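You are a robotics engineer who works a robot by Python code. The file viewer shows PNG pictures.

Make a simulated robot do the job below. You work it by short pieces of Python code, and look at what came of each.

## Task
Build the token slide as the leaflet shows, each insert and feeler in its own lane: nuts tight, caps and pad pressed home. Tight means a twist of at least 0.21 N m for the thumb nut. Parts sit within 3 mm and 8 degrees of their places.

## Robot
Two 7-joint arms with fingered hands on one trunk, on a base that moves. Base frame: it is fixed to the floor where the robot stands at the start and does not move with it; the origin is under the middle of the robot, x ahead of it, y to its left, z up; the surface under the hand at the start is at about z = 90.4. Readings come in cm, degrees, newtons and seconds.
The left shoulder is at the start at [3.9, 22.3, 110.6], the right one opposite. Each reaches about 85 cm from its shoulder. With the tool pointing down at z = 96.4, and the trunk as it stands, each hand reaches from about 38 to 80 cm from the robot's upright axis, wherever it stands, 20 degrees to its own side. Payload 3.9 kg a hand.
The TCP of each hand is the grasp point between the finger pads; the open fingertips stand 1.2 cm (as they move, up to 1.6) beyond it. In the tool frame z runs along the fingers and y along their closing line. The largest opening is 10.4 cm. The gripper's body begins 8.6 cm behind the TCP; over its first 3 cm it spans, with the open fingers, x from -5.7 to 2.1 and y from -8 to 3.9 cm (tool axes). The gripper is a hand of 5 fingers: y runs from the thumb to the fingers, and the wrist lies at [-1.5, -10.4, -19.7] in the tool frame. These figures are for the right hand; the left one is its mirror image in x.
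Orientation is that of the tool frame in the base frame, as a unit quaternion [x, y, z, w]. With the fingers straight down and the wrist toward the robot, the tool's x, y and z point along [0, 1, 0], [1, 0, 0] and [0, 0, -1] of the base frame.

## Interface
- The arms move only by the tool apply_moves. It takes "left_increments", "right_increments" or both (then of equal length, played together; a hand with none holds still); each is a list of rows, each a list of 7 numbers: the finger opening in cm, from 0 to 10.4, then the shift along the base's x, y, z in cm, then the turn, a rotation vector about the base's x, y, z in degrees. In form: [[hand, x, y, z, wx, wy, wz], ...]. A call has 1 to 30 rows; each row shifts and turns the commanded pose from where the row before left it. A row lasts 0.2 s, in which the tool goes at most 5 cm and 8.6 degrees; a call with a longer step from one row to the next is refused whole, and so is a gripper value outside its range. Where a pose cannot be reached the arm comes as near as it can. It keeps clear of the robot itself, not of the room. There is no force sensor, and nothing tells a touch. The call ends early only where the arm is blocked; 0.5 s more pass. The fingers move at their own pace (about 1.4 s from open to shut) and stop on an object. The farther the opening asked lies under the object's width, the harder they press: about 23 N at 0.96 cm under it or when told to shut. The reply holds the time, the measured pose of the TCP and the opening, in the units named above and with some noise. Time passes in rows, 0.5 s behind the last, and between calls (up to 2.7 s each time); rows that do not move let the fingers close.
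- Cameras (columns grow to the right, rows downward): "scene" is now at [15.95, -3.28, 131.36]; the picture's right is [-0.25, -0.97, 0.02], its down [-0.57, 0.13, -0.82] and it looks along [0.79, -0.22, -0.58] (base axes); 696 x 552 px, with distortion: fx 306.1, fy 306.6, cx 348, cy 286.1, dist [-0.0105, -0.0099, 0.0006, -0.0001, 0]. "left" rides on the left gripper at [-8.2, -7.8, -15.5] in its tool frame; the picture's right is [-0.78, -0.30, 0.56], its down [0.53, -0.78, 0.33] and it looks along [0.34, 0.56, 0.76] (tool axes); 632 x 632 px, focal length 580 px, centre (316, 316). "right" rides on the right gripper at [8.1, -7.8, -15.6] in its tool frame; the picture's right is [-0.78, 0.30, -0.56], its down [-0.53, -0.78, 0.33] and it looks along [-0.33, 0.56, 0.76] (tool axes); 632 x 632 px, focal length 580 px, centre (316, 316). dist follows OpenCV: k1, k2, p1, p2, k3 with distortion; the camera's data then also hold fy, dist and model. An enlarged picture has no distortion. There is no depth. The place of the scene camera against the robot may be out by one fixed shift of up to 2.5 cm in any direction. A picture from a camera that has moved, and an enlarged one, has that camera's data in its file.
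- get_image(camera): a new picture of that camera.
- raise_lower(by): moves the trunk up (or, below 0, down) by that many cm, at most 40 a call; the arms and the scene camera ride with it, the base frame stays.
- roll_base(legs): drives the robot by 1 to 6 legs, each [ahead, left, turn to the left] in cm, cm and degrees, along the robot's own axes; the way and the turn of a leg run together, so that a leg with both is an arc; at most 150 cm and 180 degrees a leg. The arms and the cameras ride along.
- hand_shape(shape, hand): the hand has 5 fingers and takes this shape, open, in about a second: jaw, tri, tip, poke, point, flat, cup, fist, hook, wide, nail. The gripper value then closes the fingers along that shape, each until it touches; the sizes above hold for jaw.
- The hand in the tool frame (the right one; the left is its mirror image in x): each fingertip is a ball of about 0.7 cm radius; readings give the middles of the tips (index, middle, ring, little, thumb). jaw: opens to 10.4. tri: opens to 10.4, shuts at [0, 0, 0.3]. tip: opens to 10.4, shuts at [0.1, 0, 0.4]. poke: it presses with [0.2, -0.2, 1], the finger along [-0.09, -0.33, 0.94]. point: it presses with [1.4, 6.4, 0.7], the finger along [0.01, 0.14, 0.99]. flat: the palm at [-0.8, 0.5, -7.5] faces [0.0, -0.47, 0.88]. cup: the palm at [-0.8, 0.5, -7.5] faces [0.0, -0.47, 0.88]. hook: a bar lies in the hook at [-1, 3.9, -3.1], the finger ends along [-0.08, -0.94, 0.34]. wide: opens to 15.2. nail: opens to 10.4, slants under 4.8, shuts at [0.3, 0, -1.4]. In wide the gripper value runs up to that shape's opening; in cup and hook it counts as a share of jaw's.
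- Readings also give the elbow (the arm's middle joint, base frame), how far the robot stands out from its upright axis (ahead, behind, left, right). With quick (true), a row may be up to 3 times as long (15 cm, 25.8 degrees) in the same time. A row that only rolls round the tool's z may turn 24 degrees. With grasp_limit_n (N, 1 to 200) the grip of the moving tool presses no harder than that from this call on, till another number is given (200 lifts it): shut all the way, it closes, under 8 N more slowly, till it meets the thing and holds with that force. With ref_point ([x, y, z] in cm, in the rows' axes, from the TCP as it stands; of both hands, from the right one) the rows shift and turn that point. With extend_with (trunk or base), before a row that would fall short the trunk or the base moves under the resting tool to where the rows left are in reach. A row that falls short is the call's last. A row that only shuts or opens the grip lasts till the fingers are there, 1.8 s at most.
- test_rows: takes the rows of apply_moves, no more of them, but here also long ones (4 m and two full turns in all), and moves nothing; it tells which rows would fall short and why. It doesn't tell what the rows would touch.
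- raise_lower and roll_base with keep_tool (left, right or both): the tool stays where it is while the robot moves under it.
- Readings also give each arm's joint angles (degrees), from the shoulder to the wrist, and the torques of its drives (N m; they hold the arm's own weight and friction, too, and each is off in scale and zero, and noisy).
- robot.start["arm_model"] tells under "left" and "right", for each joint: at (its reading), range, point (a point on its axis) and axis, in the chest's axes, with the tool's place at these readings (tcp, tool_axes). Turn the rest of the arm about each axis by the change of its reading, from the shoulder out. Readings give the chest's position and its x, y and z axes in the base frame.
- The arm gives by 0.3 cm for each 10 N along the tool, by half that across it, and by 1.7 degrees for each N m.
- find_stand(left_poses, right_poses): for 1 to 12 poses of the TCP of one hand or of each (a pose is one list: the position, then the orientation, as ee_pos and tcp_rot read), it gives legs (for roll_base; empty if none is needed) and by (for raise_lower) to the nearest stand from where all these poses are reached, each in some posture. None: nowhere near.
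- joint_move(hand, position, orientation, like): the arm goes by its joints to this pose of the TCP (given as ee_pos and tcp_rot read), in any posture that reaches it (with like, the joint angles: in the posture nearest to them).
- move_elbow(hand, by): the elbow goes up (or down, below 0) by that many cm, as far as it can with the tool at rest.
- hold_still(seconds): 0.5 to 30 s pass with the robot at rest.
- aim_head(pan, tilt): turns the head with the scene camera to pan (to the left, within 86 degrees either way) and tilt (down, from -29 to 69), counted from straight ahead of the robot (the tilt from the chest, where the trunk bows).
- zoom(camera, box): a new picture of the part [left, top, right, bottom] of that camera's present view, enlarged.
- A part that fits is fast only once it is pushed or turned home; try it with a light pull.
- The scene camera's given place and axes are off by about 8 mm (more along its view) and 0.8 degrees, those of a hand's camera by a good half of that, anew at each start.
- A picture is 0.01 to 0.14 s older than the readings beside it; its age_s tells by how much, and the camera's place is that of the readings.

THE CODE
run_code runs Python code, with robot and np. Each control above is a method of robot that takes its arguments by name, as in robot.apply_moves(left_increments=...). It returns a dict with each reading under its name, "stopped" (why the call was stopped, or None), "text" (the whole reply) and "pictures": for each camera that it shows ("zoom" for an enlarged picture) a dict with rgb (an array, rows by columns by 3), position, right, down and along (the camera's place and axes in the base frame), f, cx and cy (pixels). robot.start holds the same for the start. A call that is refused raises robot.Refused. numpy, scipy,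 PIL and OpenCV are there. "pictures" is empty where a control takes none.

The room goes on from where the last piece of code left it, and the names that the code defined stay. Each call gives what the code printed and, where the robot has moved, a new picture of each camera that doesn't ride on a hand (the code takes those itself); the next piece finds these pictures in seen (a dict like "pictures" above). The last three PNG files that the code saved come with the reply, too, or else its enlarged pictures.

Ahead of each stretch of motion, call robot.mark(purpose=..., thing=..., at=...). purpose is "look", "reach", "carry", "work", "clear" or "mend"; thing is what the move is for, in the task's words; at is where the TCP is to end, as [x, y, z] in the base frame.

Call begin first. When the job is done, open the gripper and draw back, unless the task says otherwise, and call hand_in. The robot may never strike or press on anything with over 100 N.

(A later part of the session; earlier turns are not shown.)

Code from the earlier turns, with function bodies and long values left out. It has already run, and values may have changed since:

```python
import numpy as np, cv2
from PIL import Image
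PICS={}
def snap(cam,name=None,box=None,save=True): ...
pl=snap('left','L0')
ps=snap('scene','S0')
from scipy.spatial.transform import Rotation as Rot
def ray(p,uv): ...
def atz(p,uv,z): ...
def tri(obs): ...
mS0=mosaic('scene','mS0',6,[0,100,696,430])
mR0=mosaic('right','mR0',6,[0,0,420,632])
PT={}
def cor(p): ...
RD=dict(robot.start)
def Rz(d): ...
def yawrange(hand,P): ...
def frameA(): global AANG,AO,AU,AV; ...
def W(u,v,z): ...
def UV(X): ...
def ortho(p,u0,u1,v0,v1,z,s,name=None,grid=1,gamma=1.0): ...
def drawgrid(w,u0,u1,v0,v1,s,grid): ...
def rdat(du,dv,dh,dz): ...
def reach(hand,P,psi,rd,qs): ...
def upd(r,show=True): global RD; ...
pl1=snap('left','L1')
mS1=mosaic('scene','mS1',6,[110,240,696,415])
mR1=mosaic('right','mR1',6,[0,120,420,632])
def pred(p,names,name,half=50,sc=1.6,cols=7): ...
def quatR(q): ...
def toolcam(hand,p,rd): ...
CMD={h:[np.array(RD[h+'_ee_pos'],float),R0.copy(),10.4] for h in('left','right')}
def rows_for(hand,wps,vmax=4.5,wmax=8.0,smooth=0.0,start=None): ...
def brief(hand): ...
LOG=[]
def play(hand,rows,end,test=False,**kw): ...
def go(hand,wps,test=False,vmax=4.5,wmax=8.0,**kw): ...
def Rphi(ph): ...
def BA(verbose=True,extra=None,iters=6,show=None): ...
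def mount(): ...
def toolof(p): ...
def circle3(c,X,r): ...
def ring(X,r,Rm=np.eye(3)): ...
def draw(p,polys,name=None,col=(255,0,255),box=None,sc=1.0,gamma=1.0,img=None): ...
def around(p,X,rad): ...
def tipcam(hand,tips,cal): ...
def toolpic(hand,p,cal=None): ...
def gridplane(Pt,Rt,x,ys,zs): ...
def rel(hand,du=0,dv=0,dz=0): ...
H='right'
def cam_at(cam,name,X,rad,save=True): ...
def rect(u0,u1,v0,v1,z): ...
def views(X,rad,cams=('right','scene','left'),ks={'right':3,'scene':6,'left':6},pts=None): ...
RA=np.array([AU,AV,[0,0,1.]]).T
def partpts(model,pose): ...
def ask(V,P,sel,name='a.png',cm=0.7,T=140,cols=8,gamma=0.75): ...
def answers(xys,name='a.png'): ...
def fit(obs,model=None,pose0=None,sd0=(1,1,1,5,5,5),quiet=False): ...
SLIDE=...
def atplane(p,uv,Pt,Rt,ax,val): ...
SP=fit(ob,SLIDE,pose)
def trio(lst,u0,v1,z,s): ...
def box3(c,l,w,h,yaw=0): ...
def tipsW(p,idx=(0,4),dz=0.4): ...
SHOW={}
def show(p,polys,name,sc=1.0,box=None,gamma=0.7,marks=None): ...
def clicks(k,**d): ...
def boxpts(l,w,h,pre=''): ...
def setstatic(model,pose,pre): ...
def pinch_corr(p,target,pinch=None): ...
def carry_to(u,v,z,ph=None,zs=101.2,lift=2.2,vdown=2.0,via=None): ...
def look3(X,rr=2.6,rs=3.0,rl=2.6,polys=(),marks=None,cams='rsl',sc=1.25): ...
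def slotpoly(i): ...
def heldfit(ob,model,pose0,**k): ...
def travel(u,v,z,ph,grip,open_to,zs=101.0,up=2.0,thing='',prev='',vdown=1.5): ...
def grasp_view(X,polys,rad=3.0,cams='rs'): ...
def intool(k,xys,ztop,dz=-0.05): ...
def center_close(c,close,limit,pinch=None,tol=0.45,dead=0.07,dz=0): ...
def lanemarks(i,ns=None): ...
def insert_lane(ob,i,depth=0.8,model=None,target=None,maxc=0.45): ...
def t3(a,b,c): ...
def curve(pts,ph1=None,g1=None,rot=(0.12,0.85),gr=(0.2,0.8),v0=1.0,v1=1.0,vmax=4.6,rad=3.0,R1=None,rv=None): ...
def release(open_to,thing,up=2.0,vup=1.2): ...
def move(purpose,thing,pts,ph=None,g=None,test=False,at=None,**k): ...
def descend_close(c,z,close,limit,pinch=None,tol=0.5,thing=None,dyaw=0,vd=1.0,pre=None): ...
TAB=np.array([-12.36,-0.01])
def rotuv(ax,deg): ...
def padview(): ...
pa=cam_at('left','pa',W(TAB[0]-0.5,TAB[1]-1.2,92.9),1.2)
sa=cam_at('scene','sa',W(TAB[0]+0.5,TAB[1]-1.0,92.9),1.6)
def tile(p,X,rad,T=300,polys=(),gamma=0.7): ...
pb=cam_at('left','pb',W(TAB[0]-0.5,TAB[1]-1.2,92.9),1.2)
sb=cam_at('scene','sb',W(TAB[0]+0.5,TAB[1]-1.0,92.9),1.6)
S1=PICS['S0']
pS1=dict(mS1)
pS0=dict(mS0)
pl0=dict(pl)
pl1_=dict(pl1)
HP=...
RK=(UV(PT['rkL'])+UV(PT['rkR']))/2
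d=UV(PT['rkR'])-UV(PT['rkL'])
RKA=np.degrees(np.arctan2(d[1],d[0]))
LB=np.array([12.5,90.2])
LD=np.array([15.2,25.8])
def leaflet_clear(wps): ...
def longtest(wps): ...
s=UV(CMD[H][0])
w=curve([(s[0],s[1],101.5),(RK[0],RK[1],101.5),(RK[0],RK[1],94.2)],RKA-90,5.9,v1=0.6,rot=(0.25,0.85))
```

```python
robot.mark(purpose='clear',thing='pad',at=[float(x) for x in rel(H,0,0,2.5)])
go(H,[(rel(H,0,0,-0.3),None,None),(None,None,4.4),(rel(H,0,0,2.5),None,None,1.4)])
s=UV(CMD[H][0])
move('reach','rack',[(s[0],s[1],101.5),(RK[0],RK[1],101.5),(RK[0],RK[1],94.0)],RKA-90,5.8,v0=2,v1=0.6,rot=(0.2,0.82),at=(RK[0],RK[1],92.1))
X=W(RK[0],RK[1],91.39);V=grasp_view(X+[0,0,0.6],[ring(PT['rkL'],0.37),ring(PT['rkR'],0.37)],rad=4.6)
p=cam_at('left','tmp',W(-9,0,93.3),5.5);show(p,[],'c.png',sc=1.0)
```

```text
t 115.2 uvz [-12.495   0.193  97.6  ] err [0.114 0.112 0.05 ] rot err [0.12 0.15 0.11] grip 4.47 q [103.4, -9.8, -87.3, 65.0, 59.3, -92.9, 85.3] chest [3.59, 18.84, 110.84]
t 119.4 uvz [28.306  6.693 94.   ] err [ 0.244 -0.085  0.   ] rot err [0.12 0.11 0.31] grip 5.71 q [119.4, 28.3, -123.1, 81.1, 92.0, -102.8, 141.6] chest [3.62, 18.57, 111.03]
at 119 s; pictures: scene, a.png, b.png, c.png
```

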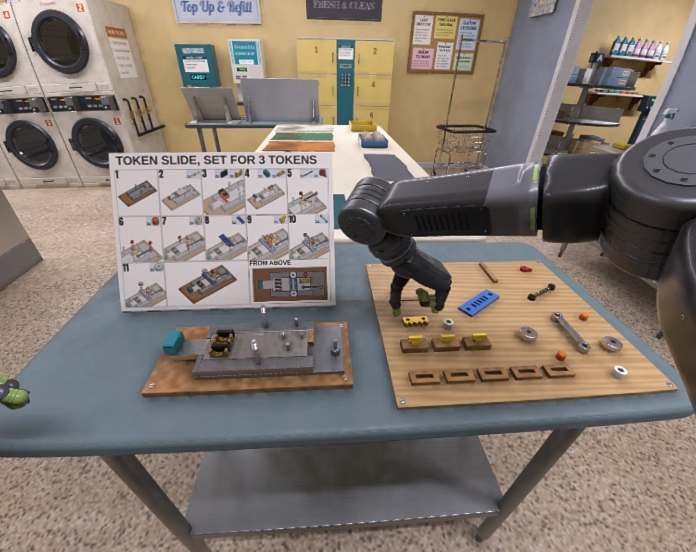

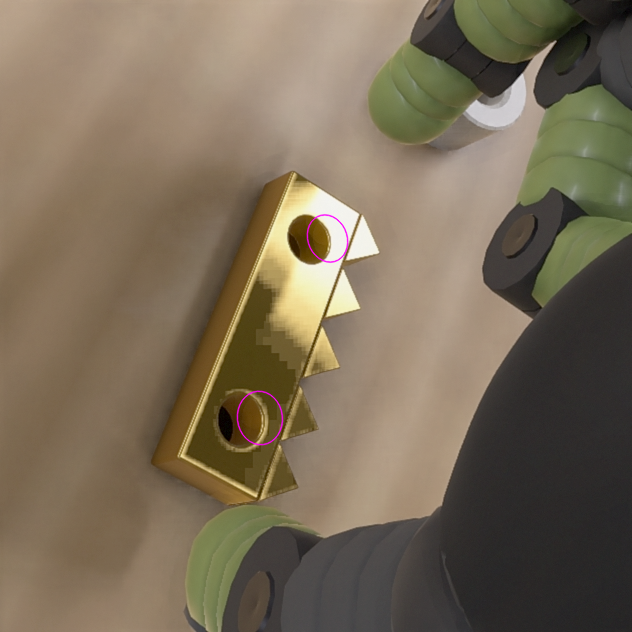

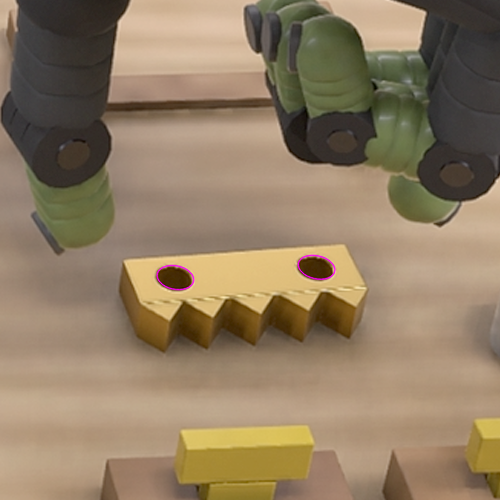

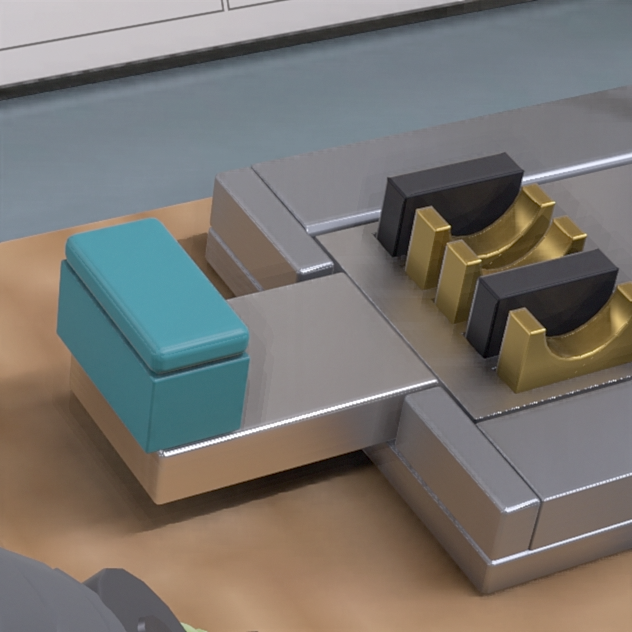

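```python
c=intool('a',[(309,239),(242,420)],91.39);print(np.linalg.norm(c[0]-c[1]),np.degrees(np.arctan2(c[0][0]-c[1][0],c[0][1]-c[1][1])))
descend_close(c.mean(0),92.1,3.9,8,pinch=np.array([0.1,-0.1,0]),vd=0.6)
print(RD['right_joint torques'])
V=grasp_view(X,[],rad=3.6)
p=cam_at('left','tmp',X,4);show(p,[],'c.png',sc=0.8)
```

```text
in tool [[0.09, 1.46, 2.56], [0.08, -1.53, 2.56]] mean [ 0.08 -0.04  2.56]
2.981985267982769 0.30933732368483025
centre by uv [ 0.07 -0.01  0.  ]
t 121.5 uvz [28.39   6.475 92.09 ] err [ 0.038 -0.062 -0.01 ] rot err [0.24 0.1  0.31] grip 4.36 q [117.6, 28.4, -123.5, 81.7, 91.1, -101.3, 142.9] chest [3.61, 18.57, 111.03]
[0.01, 2.84, 0.38] [-0.05, -3.03, 0.22]
[17.03, 0.27, 5.07, -1.37, -0.35, -0.41, 0.04]
at 122 s; pictures: scene, a.png, b.png, c.png
```

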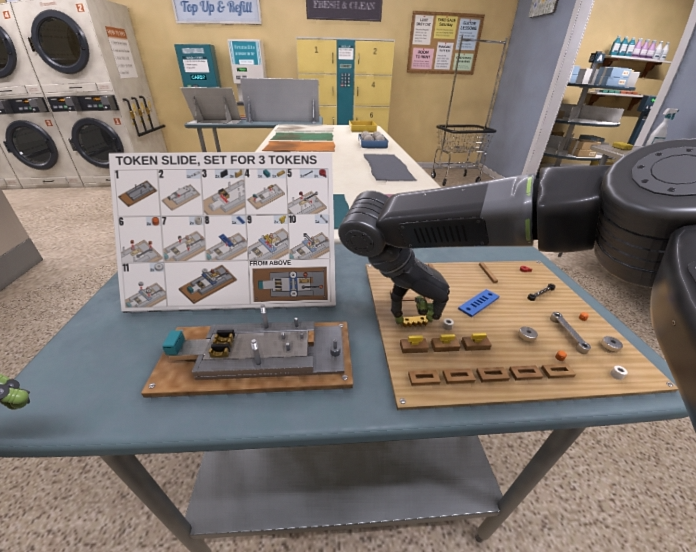

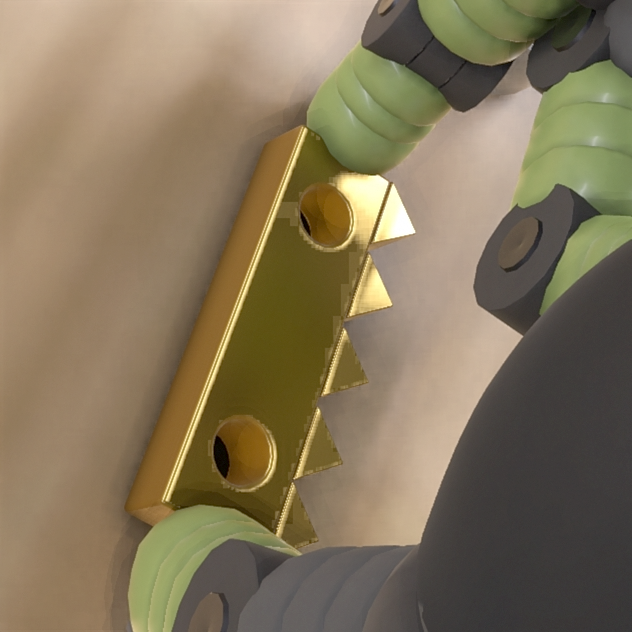

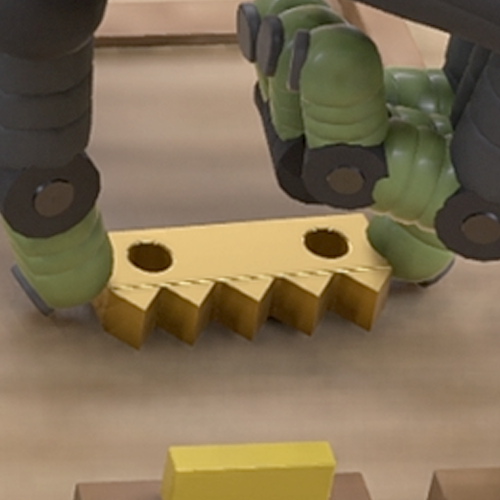

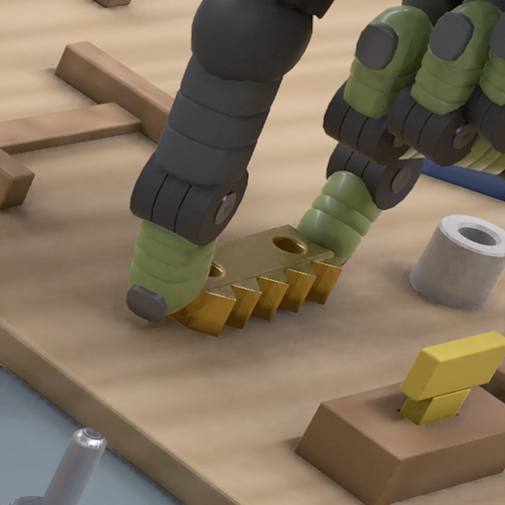

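```python
RP=(UV(PT['zqp1'])+UV(PT['zqp2']))/2;print(RP)
s=UV(CMD[H][0])
w=curve([(s[0],s[1],97.5),(15,2.5,99.5),(RP[0],RP[1]+0.05,99),(RP[0],RP[1]+0.05,95.9)],90.4,None,v0=0.7,v1=0.6,rot=(0.1,0.85),rv=np.array([0,0,np.radians(90.4-(RKA-90))]))
print(len(w),leaflet_clear(w))
robot.mark(purpose='carry',thing='rack',at=[float(x) for x in W(RP[0],RP[1],94.4)])
go(H,w,wmax=8.55);print(RD['right_fingertips'][0],RD['right_fingertips'][4])
V=look3(W(RP[0],RP[1]-0.5,94.3),rr=3.4,rl=3.4,rs=3.6,marks={n:PT[n] for n in('zqp1','zqp2','zqp3','zqFR','ppin')})
```

```text
[ 5.953  1.217 93.868]
29 7.1
t 127.9 uvz [ 5.8    1.314 95.86 ] err [ 0.076  0.141 -0.04 ] rot err [0.   0.   0.11] grip 3.87 q [107.4, 32.2, -97.7, 84.0, 119.6, -57.5, -34.2] chest [3.83, 18.66, 110.54]
[-0.06, 2.63, 0.4] [-0.05, -2.69, 0.23]
at 128 s; pictures: scene, a.png, b.png, c.png
```

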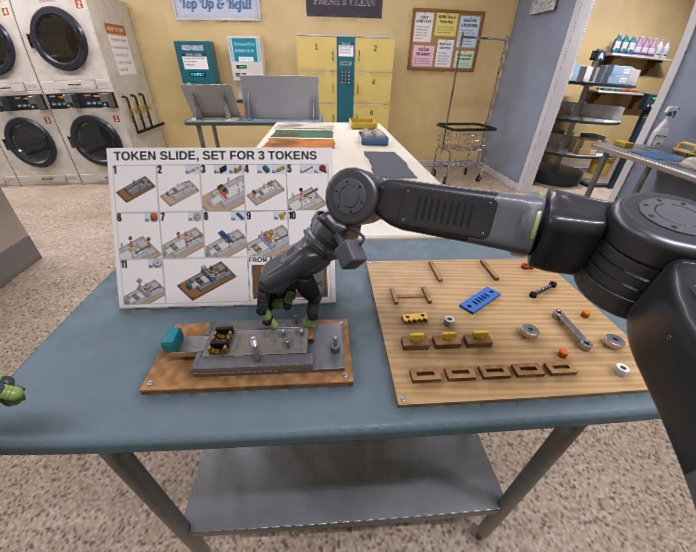

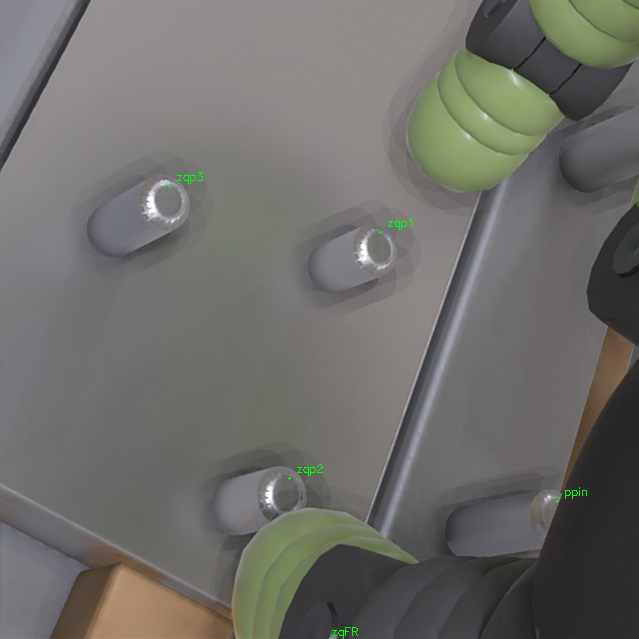

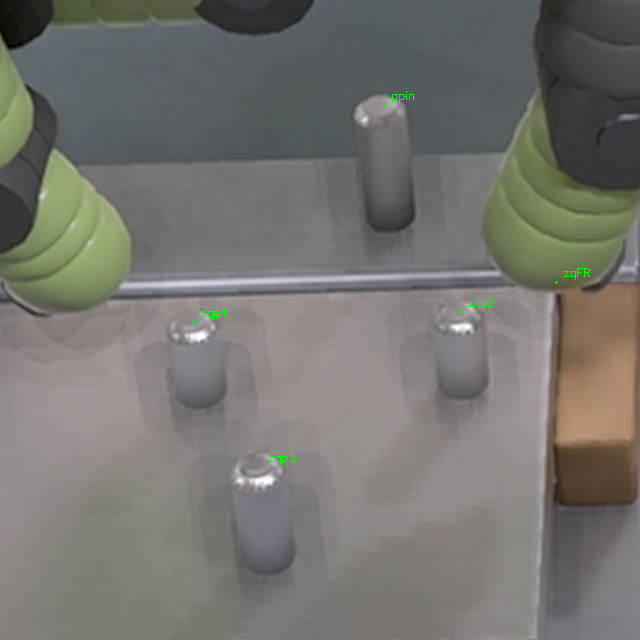

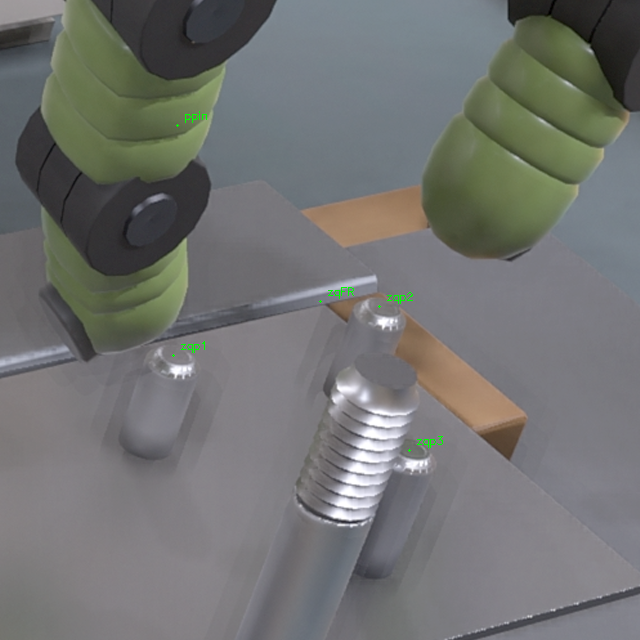

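```python
p2=cam_at('scene','s_rk',X,4);b=around(p2,X,4);show(p2,[ring(PT['rkL'],0.37),ring(PT['rkR'],0.37)],'b.png',box=b,sc=600/(b[2]-b[0]))
longtest([(W(6,1.2,99),Rphi(90)),(W(28.3,6.4,99),Rphi(93)),(W(28.3,6.4,91.6),Rphi(93)),(W(28.3,6.4,99),Rphi(80)),(W(18,4,101),Rphi(0)),(W(6,1.2,101),Rphi(-90)),(W(6,1.2,94.0),Rphi(-90))])
```

```text
every row is in reach
right fingertips at the last pose, as now bent (base frame): [[56.4, 10.9, 93.5], [56.1, 14.0, 98.7], [54.6, 14.6, 99.4], [53.5, 14.9, 100.1], [57.4, 16.1, 93.6]]
at 128 s; pictures: scene, b.png
```

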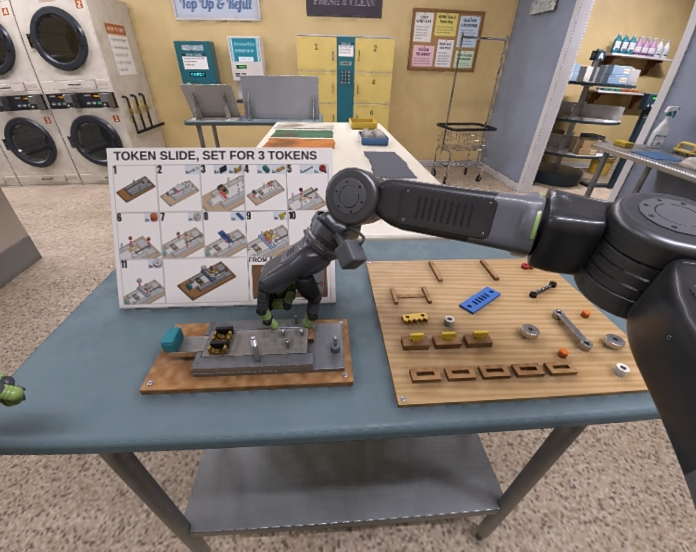

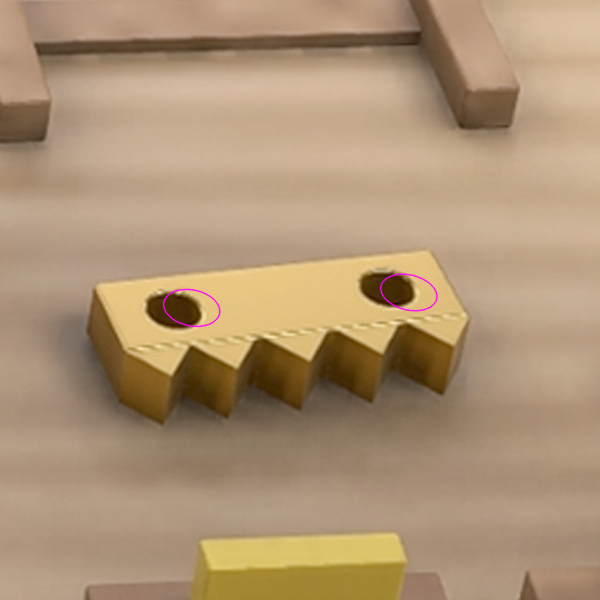

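```python
def onplane(k,xy,z): p,o,sc=SHOW[k];return UV(atz(cor(p),o+np.array(xy,float)/sc,z))
a_,b_=onplane('b',(175,310),91.39),onplane('b',(389,288),91.39);RK=(a_+b_)/2;RKA=np.degrees(np.arctan2(*(b_-a_)[1::-1]));print(RK,RKA)
s=UV(CMD[H][0])
move('mend','rack',[(s[0],s[1],98.5),(RK[0]+0.15,RK[1]+0.05,98.5),(RK[0]+0.15,RK[1]+0.05,93.8)],90+RKA,5.8,v0=1.5,v1=0.6,rad=2,at=(RK[0],RK[1],91.7))
X=W(RK[0],RK[1],91.39);V=grasp_view(X+[0,0,0.6],[],rad=4.4,cams='r')
```

```text
[28.04   6.469 91.39 ] 5.840675738326929
t 130.6 uvz [28.181  6.659 93.79 ] err [ 0.139 -0.018 -0.01 ] rot err [-0.01 -0.11 -0.16] grip 5.76 q [100.9, 52.4, -91.9, 72.3, 126.2, -77.3, -67.7] chest [3.84, 18.59, 110.59]
at 131 s; pictures: scene, a.png
```

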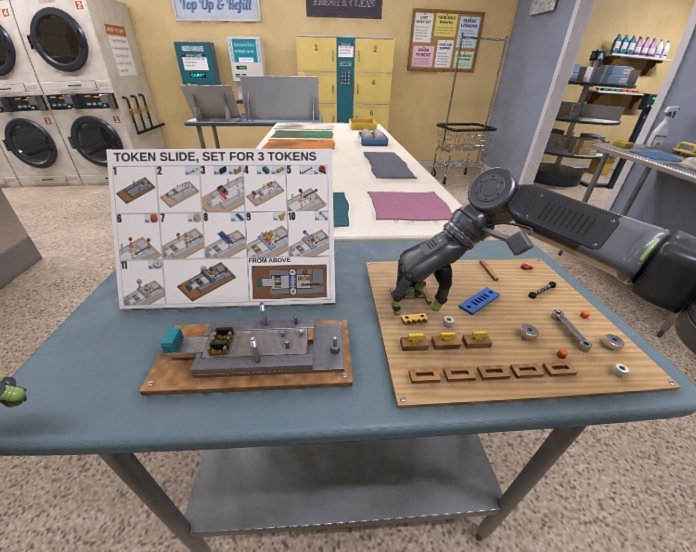

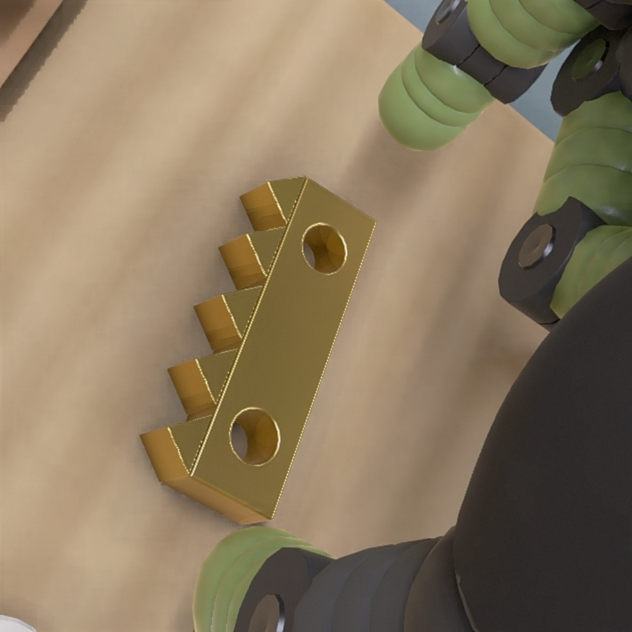

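```python
c=intool('a',[(324,248),(255,436)],91.39);print(np.linalg.norm(c[0]-c[1]),np.degrees(np.arctan2(c[0][0]-c[1][0],c[0][1]-c[1][1])))
e=c.mean(0)+[0.13-0.1,0.1,0];e[2]=0;d=CMD[H][1]@e;print(RA.T@d)
print(RD['right_joint torques'],RD['right_fingertips'][0],RD['right_fingertips'][4])
P=CMD[H][0]+d
go(H,[(P-[0,0,0.8],None,None,0.8),(np.r_[P[:2],92.2],None,5.6,0.8),(np.r_[P[:2],91.7],None,None,0.25)])
print(RD['right_joint torques'],RD['right_fingertips'][0],RD['right_fingertips'][4])
V=grasp_view(X,[],rad=4.2)
c=intool('a',[(324,248)],91.39) if 0 else None
p=cam_at('left','tmp',X,4.5);show(p,[],'c.png',sc=1)
```

```text
in tool [[0.11, 1.4, 2.36], [0.09, -1.57, 2.36]] mean [ 0.1  -0.09  2.36]
2.975660119970366 0.34592345172846667
[ 0.001 -0.133 -0.   ]
[15.66, 1.19, 6.64, 0.33, 0.87, 0.38, 0.03] [0.01, 3.66, 0.43] [-0.05, -3.65, 0.28]
t 132.0 uvz [27.915  6.454 91.99 ] err [0.119 0.257 0.29 ] rot err [ 0.22 -0.24 -0.28] grip 5.54 q [99.5, 52.6, -93.6, 73.0, 126.8, -74.5, -69.1] chest [3.62, 18.54, 110.75]
[11.99, 0.24, 4.78, 0.04, 0.17, 0.3, -0.11] [0.0, 3.43, 0.42] [0.04, -3.62, 0.27]
at 132 s; pictures: scene, a.png, b.png, c.png
```

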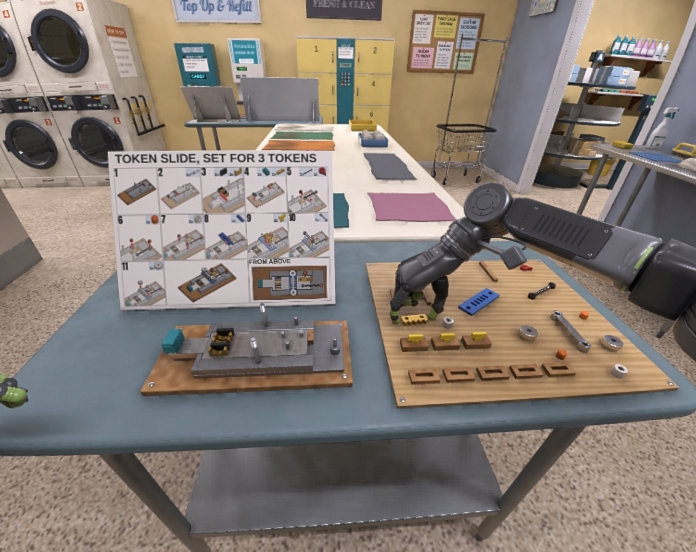

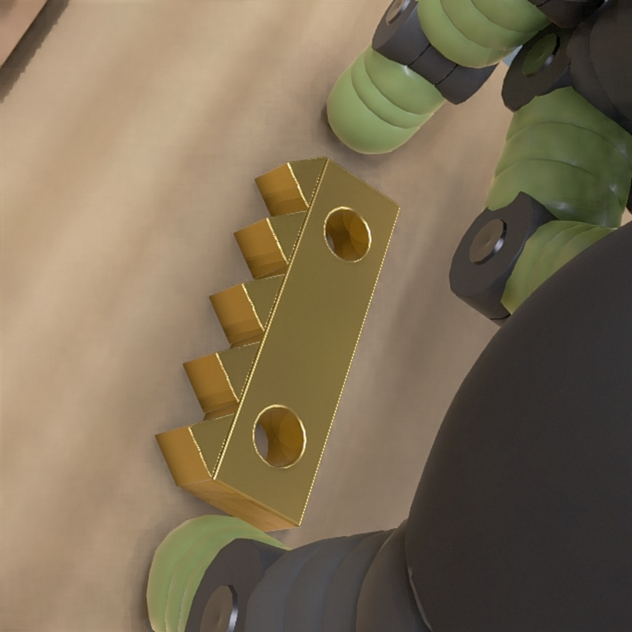

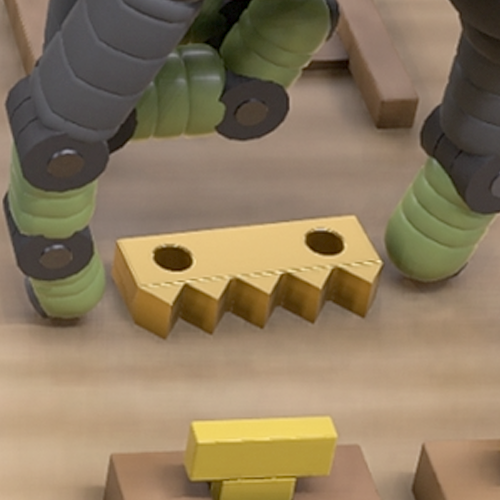

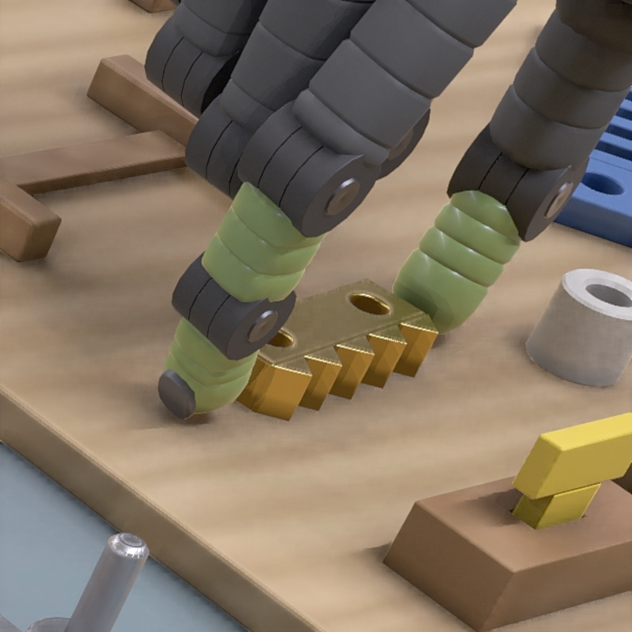

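```python
go(H,[(rel(H,0,0,0.08),None,None),(None,None,3.7)],grasp_limit_n=11)
print(RD['right_joint torques'],RD['right_fingertips'][0],RD['right_fingertips'][4])
robot.mark(purpose='carry',thing='rack',at=[float(x) for x in W(RP[0],RP[1],94.4)])
go(H,[(rel(H,0,0,0.4),None,None,0.4),(rel(H,0,0,1.8),None,None,0.7)])
print(RD['right_fingertips'][0],RD['right_fingertips'][4])
V=grasp_view(X+[0,0,1.3],[],rad=4.2)
```

```text
t 132.9 uvz [28.113  6.482 91.99 ] err [0.109 0.057 0.21 ] rot err [ 0.22 -0.12 -0.16] grip 4.8 q [99.5, 52.5, -93.5, 72.8, 126.8, -74.7, -69.1] chest [3.63, 18.54, 110.74]
[12.95, 0.99, 4.69, 0.23, 0.13, 0.31, -0.06] [0.03, 3.14, 0.38] [0.01, -3.19, 0.34]
t 134.2 uvz [28.076  6.516 93.43 ] err [ 0.149  0.087 -0.15 ] rot err [ 0.23  0.1  -0.16] grip 4.16 q [100.8, 52.4, -92.7, 72.8, 126.5, -76.4, -67.8] chest [3.7, 18.61, 110.75]
[0.03, 2.83, 0.46] [-0.02, -2.92, 0.3]
at 134 s; pictures: scene, a.png, b.png
```

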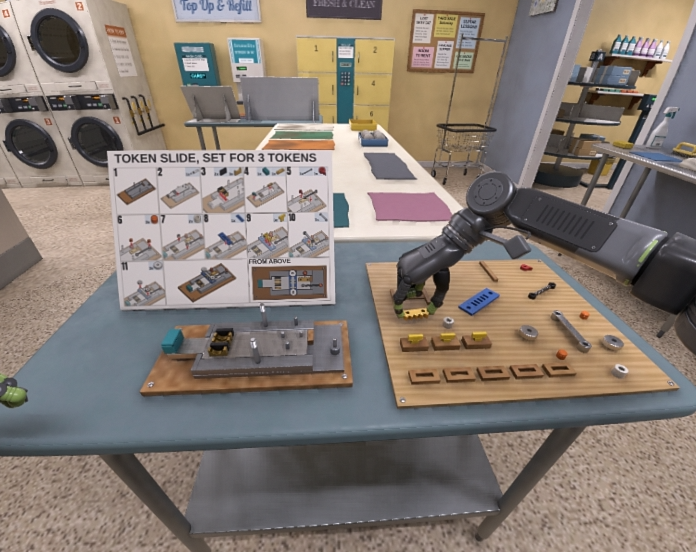

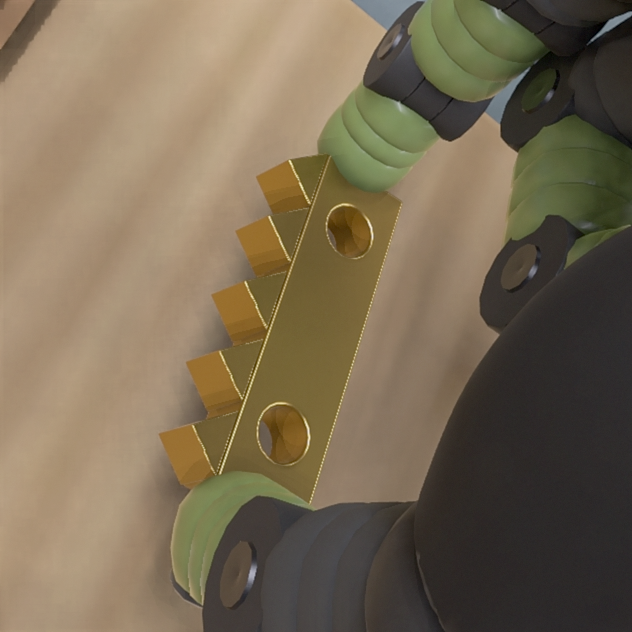

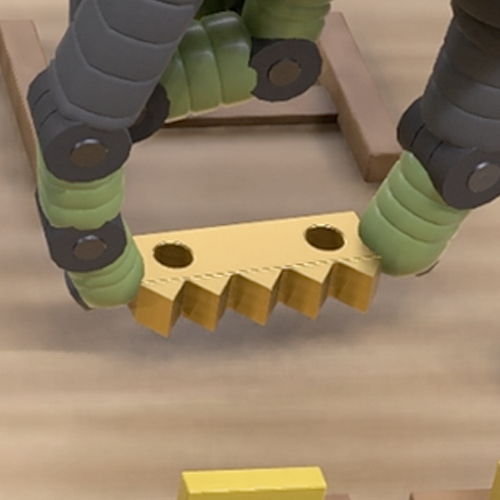

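```python
def pair_in_tool(k,a,b,L):
    p,o,sc=SHOW[k];q=toolpic('right',p);r=[ray(q,o+np.array(xy,float)/sc) for xy in (a,b)]
    f=lambda z:[oo+v*(z-oo[2])/v[2] for oo,v in r]
    d0=np.linalg.norm(np.subtract(*f(0.)));oz=r[0][0][2];z=oz+(0-oz)*L/d0
    return np.array(f(z))
print(pair_in_tool('a',(349,231),(283,433),2.98))
a_,b_=[(cor(SHOW['a'][0]),np.array(x,float)) for x in((349,231),(283,433))]
for ra,xy in((a_,(173,254)),(b_,(324,237))):
    p,o,sc=SHOW['b'];X_,e=tri([ra,(cor(p),o+np.array(xy)/sc)]);print(UV(X_),e)
```

```text
[[ 0.034  1.312  0.706]
 [-0.021 -1.667  0.706]]
[26.599  6.462 92.609] [0.041, 0.041]
[29.586  6.801 92.622] [0.042, 0.042]
at 134 s; pictures: none, as the robot has not moved
```

```python
pa=snap('right',box=[230,330,400,500])
r=upd(robot.hold_still(seconds=1.5),False);brief(H);print(RD['right_fingertips'][0],RD['right_fingertips'][4])
pb=snap('right',box=[230,330,400,500])
Image.fromarray(np.hstack([pa['rgb'],pb['rgb']])).save('a.png')
g=lambda p:cv2.cvtColor(p['rgb'],cv2.COLOR_RGB2GRAY).astype(np.float32)
def shift(pa,pb,x,y,r=45,s=25):
    m=cv2.matchTemplate(g(pb)[y-r-s:y+r+s,x-r-s:x+r+s],g(pa)[y-r:y+r,x-r:x+r],cv2.TM_CCOEFF_NORMED);_,v,_,l=cv2.minMaxLoc(m);return np.array(l)-s,round(v,2)
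```

```text
t 135.7 uvz [28.06   6.492 93.41 ] err [ 0.129  0.107 -0.17 ] rot err [ 0.23  0.1  -0.16] grip 4.16 q [100.8, 52.4, -92.8, 72.8, 126.5, -76.4, -67.9] chest [3.7, 18.6, 110.75]
[0.03, 2.83, 0.46] [-0.02, -2.92, 0.3]
at 136 s; pictures: scene, a.png
```

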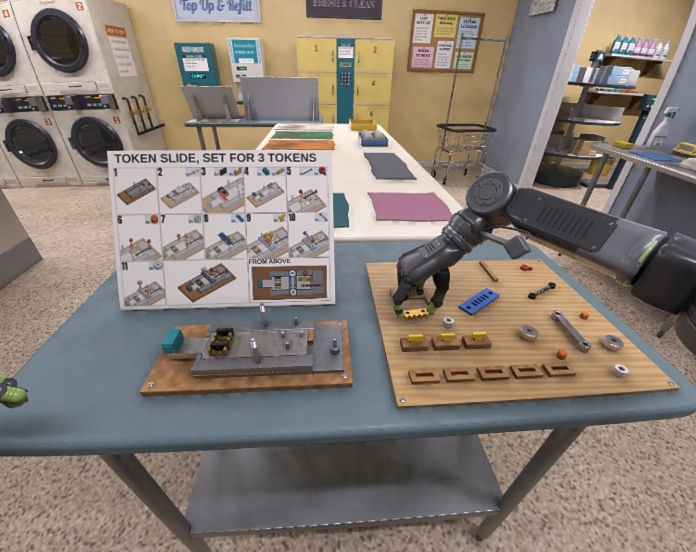

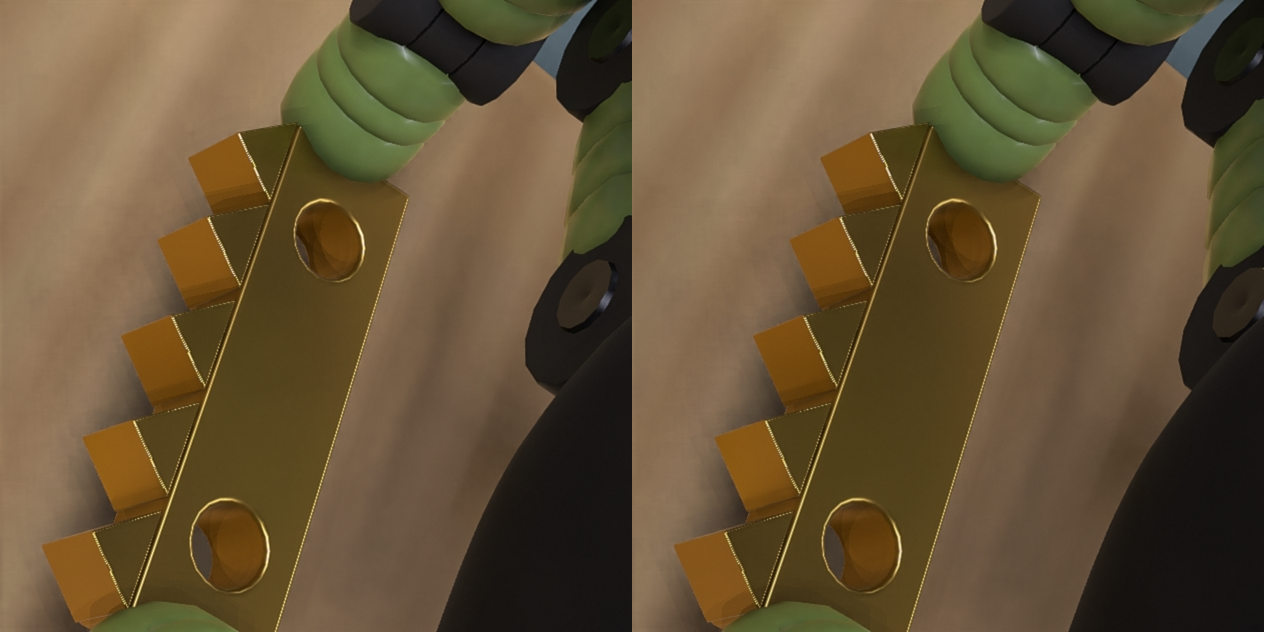

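```python
s=UV(CMD[H][0])
w=curve([(s[0],s[1],97.3),(15,2.5,98.8),(RP[0],RP[1],98.6),(RP[0],RP[1],96.1)],-89.5,None,v0=0.7,v1=0.6,rot=(0.08,0.88),rv=np.array([0,0,np.radians(-89.5-(RKA+90))]))
print(len(w),leaflet_clear(w))
robot.mark(purpose='carry',thing='rack',at=[float(x) for x in W(RP[0],RP[1],94.5)])
go(H,w,wmax=8.55);print(RD['right_fingertips'][0],RD['right_fingertips'][4])
V=look3(W(RP[0],RP[1]-0.3,94.3),rr=3.4,rl=3.4,rs=3.6,marks={n:PT[n] for n in('zqp1','zqp2','zqp3','zqFR','ppin')})
```

```text
29 9.2
t 143.5 uvz [ 5.91   1.275 95.96 ] err [ 0.065  0.031 -0.14 ] rot err [0.12 0.1  0.24] grip 4.16 q [113.1, -2.6, -110.1, 58.8, 100.5, -115.7, 154.5] chest [3.92, 18.84, 110.57]
[-0.12, 2.65, 0.38] [-0.02, -2.92, 0.3]
at 144 s; pictures: scene, a.png, b.png, c.png
```

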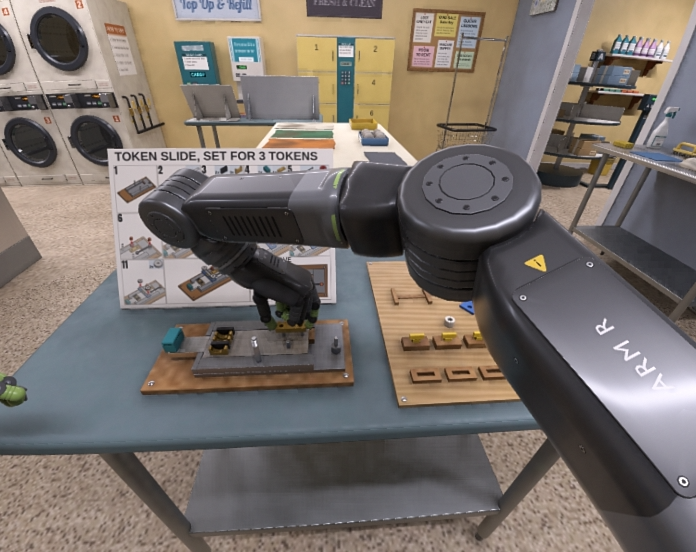

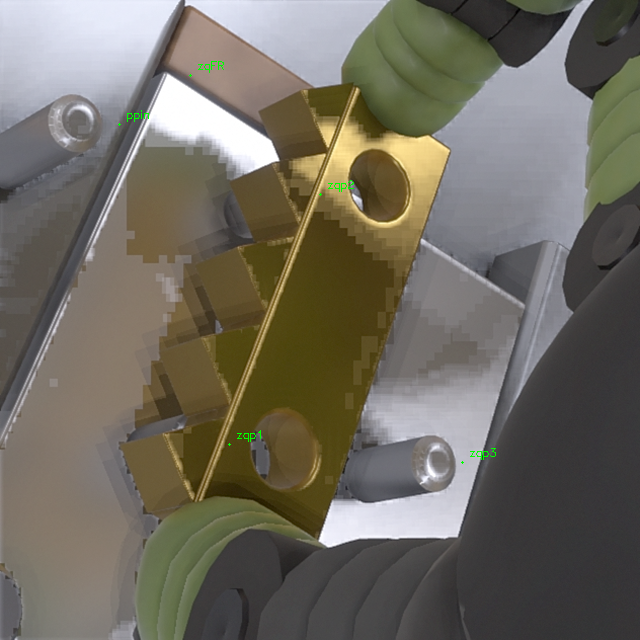

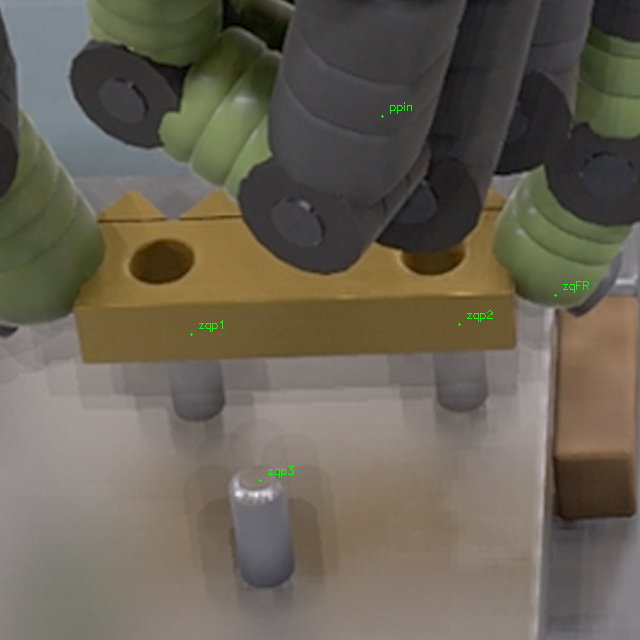

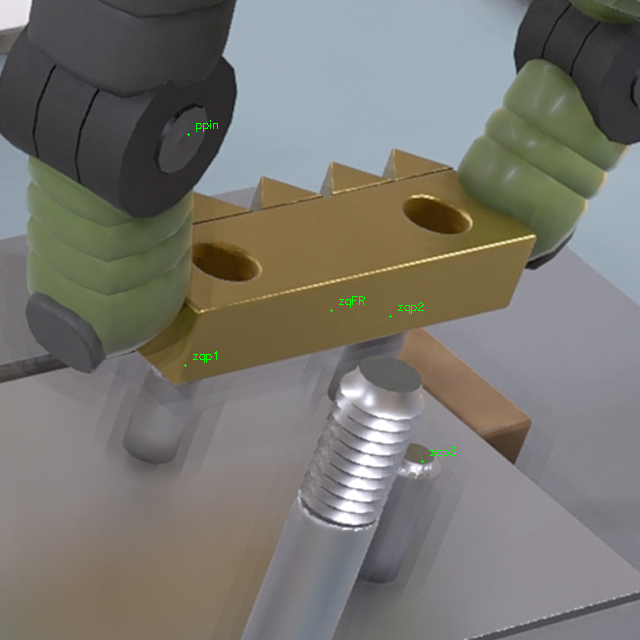

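```python
RKM=dict(hL=(-1.495,0,0),hR=(1.495,0,0),NL=(-2.365,-0.68,0),NR=(2.365,-0.68,0),nl=(-2.365,-0.68,-0.88),nr=(2.365,-0.68,-0.88),bL=(-1.495,0,-0.88),bR=(1.495,0,-0.88))
ob=clicks('a',ppin=(78,119),zqp3=(437,461),zqFR=(163,70),hR=(381,186),hL=(286,448),NR=(449,148))
ob+=clicks('b',zqp3=(257,479),hL=(162,261),NL=(77,306),NR=(513,297),nl=(84,362),nr=(516,346))
ob+=clicks('c',zqp3=(419,455),studN=(389,375),hL=(225,263),hR=(438,215),NL=(202,312),NR=(535,236),nl=(176,385),nr=(508,306))
pose,Q=heldfit(ob,RKM,[RP[0],RP[1],95.2,0,0,0]);print(Q['bL'],Q['bR'],UV(PT['zqp1']),UV(PT['zqp2']))
```

```text
pose [ 5.833  0.936 95.256  1.21   0.06   0.091] sd [0.014 0.012 0.016 0.871 0.208 0.205]
res r.ppin:0.07 r.zqp3:0.03 r.zqFR:0.02 r.hR:0.02 r.hL:0.00 r.NR:0.02 s.zqp3:0.01 s.hL:0.01 s.NL:0.01 s.NR:0.06 s.nl:0.02 s.nr:0.03 l.zqp3:0.06 l.studN:0.06 l.hL:0.02 l.hR:0.02 l.NL:0.01 l.NR:0.03 l.nl:0.02 l.nr:0.02
r133 [-0.367 -0.082  0.013 -0.012 -0.058 -0.029]
s133 [ 0.005 -0.011 -0.007 -0.027  0.01  -0.003]
l133 [-0.089 -0.058  0.055  0.128 -0.023  0.006]
[ 4.337  0.952 94.378] [ 7.327  0.957 94.375] [ 4.449  1.201 93.875] [ 7.456  1.233 93.861]
at 144 s; pictures: none, as the robot has not moved
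```

```python
print([k for k in PICS if k[0] in 'rsl' and k[1:].isdigit()][-14:])
SAVE=dict(SHOW)
ks=[k for k in PICS if k[0]=='l' and k[1:].isdigit()];tag=ks[-2][1:];print(tag)
Xo=W(RP[0],RP[1]-0.5,94.3)
for c,rad,n in(('r',3.4,'a'),('s',3.6,'b'),('l',3.4,'c')):
    p=PICS[c+tag];b=around(p,Xo,rad);b=[max(0,b[0]),max(0,b[1]),min(p['rgb'].shape[1],b[2]),min(p['rgb'].shape[0],b[3])]
    SHOW[n]=(p,np.array(b[:2],float),min(640/(b[2]-b[0]),640/(b[3]-b[1])))
o2=clicks('a',qp3=(166,201),qp1=(377,249),qp2=(284,493))+clicks('b',ppin=(380,106),qp1=(193,322),qp2=(459,313),qp3=(258,464))+clicks('c',qp1=(176,355),qp2=(380,305),qp3=(411,455),studN=(386,372))
SHOW.update(SAVE)
sp=fit(o2,SLIDE,SP,sd0=(.2,.2,.03,.1,.1,.5))
print({n:UV(X) for n,X in partpts(SLIDE,sp).items() if n.startswith('qp')})
```

```text
['s127', 'r128', 's128', 'r129', 's129', 'l129', 'r130', 'r131', 's131', 'r132', 's132', 'r133', 's133', 'l133']
129
pose [ 0.039  0.013 92.816  0.336  0.218  0.093] sd [0.025 0.036 0.022 0.097 0.095 0.23 ]
res r.qp3:0.00 r.qp1:0.02 r.qp2:0.02 s.ppin:0.03 s.qp1:0.01 s.qp2:0.02 s.qp3:0.03 l.qp1:0.02 l.qp2:0.03 l.qp3:0.03 l.studN:0.02
r129 [-0.021  0.088  0.081  0.004 -0.005  0.022]
s129 [-0.001 -0.035  0.001 -0.047 -0.01  -0.01 ]
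l129 [ 0.02  -0.04   0.066  0.021  0.04  -0.003]
{'qp1': array([ 4.519,  1.221, 93.898]), 'qp2': array([ 7.526,  1.242, 93.886]), 'qp3': array([ 5.533, -1.367, 94.171])}
at 144 s; pictures: none, as the robot has not moved
```

```python
SP=sp;setstatic(SLIDE,SP,'z');RP=(UV(PT['zqp1'])+UV(PT['zqp2']))/2
pose,Q=heldfit(ob,RKM,pose);d=RP-(Q['bL']+Q['bR'])/2;print(d,Q['bL']-UV(PT['zqp1']),Q['bR']-UV(PT['zqp2']))
assert np.abs(d[:2]).max()<0.4
go(H,[(rel(H,d[0],d[1],-0.2),Rz(0.25)@CMD[H][1],None,0.25),(rel(H,d[0],d[1],d[2]-0.15),None,None,0.2),(rel(H,d[0],d[1],d[2]-0.95),None,None,0.3)])
print(RD['right_joint torques'],LOG[-2][2]['right_joint torques'])
V=look3(W(RP[0],RP[1]-0.3,93.6),rr=3.2,rl=3.2,cams='rl')
```

```text
pose [ 5.877  0.948 95.27   1.386 -0.017  0.053] sd [0.014 0.012 0.016 0.87  0.208 0.205]
res r.ppin:0.07 r.zqp3:0.03 r.zqFR:0.02 r.hR:0.02 r.hL:0.01 r.NR:0.02 s.zqp3:0.02 s.hL:0.01 s.NL:0.01 s.NR:0.05 s.nl:0.02 s.nr:0.03 l.zqp3:0.04 l.studN:0.03 l.hL:0.02 l.hR:0.02 l.NL:0.01 l.NR:0.03 l.nl:0.02 l.nr:0.02
r133 [-0.371 -0.129  0.014 -0.067 -0.027  0.025]
s133 [ 0.01  -0.031 -0.004 -0.054  0.002 -0.019]
l133 [-0.084 -0.056  0.041  0.052 -0.037 -0.025]
[ 0.146  0.262 -0.499] [-0.137 -0.253  0.492] [-0.154 -0.271  0.505]
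t 145.5 uvz [ 6.125  1.531 94.37 ] err [ 0.046 -0.036 -0.281] rot err [-0.    0.   -0.01] grip 4.13 q [111.5, -2.5, -110.5, 58.8, 99.5, -114.6, 154.8] chest [3.91, 18.83, 110.57]
[17.71, 3.0, 4.64, -1.75, -0.15, -0.39, 0.09] [18.27, 3.18, 4.4, -1.61, -0.2, -0.52, 0.02]
at 146 s; pictures: scene, a.png, c.png
```

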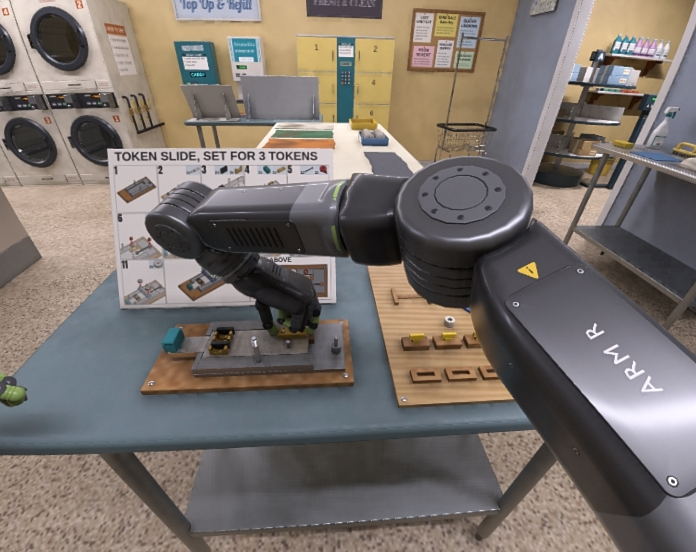

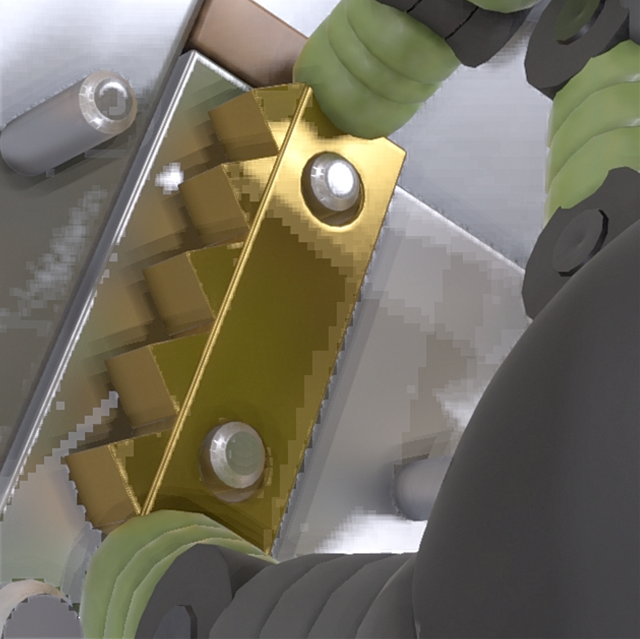

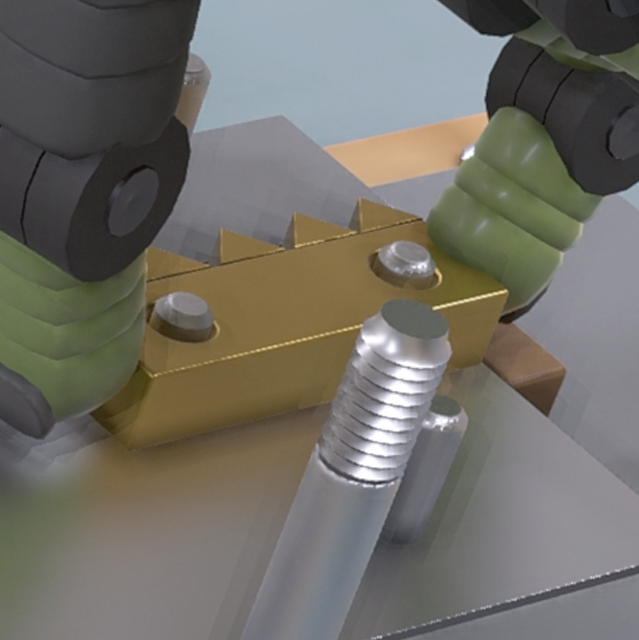

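```python
ims=[ortho(p,56.5,62.5,21,26,91.38,70,gamma=0.8) for p in (mR0,mR1,mS1)]
Image.fromarray(np.hstack(ims)).save('a.png')
ortho(mR0,53,63,10.5,17.5,91.38,70,'b.png',gamma=0.6)
SG=(UV(PT['eyeL'])+UV(PT['eyeR']))/2;d=UV(PT['eyeR'])-UV(PT['eyeL']);SGA=np.degrees(np.arctan2(d[1],d[0]));print(SG,SGA,np.linalg.norm(d))
longtest([(W(6,1.4,99),Rphi(-89)),(W(*SG[:2],99),Rphi(SGA-90)),(W(*SG[:2],91.8),Rphi(SGA-90)),(W(*SG[:2],99),Rphi(SGA-90)),(W(9.2,-1.4,99),Rphi(-90)),(W(9.2,-1.4,94.3),Rphi(-90)),(W(9.2,-1.4,99),Rphi(-90)),(W(59.4,23.5,99),Rphi(-10)),(W(59.4,23.5,91.8),Rphi(-10))])
```

```text
[58.198 14.185 91.372] 27.304354379524902 7.502255317737501
every row is in reach
right fingertips at the last pose, as now bent (base frame): [[71.1, -44.3, 91.2], [67.9, -43.9, 97.4], [67.1, -45.4, 98.1], [66.6, -46.4, 98.7], [65.7, -42.1, 91.3]]
at 146 s; pictures: scene, a.png, b.png
```

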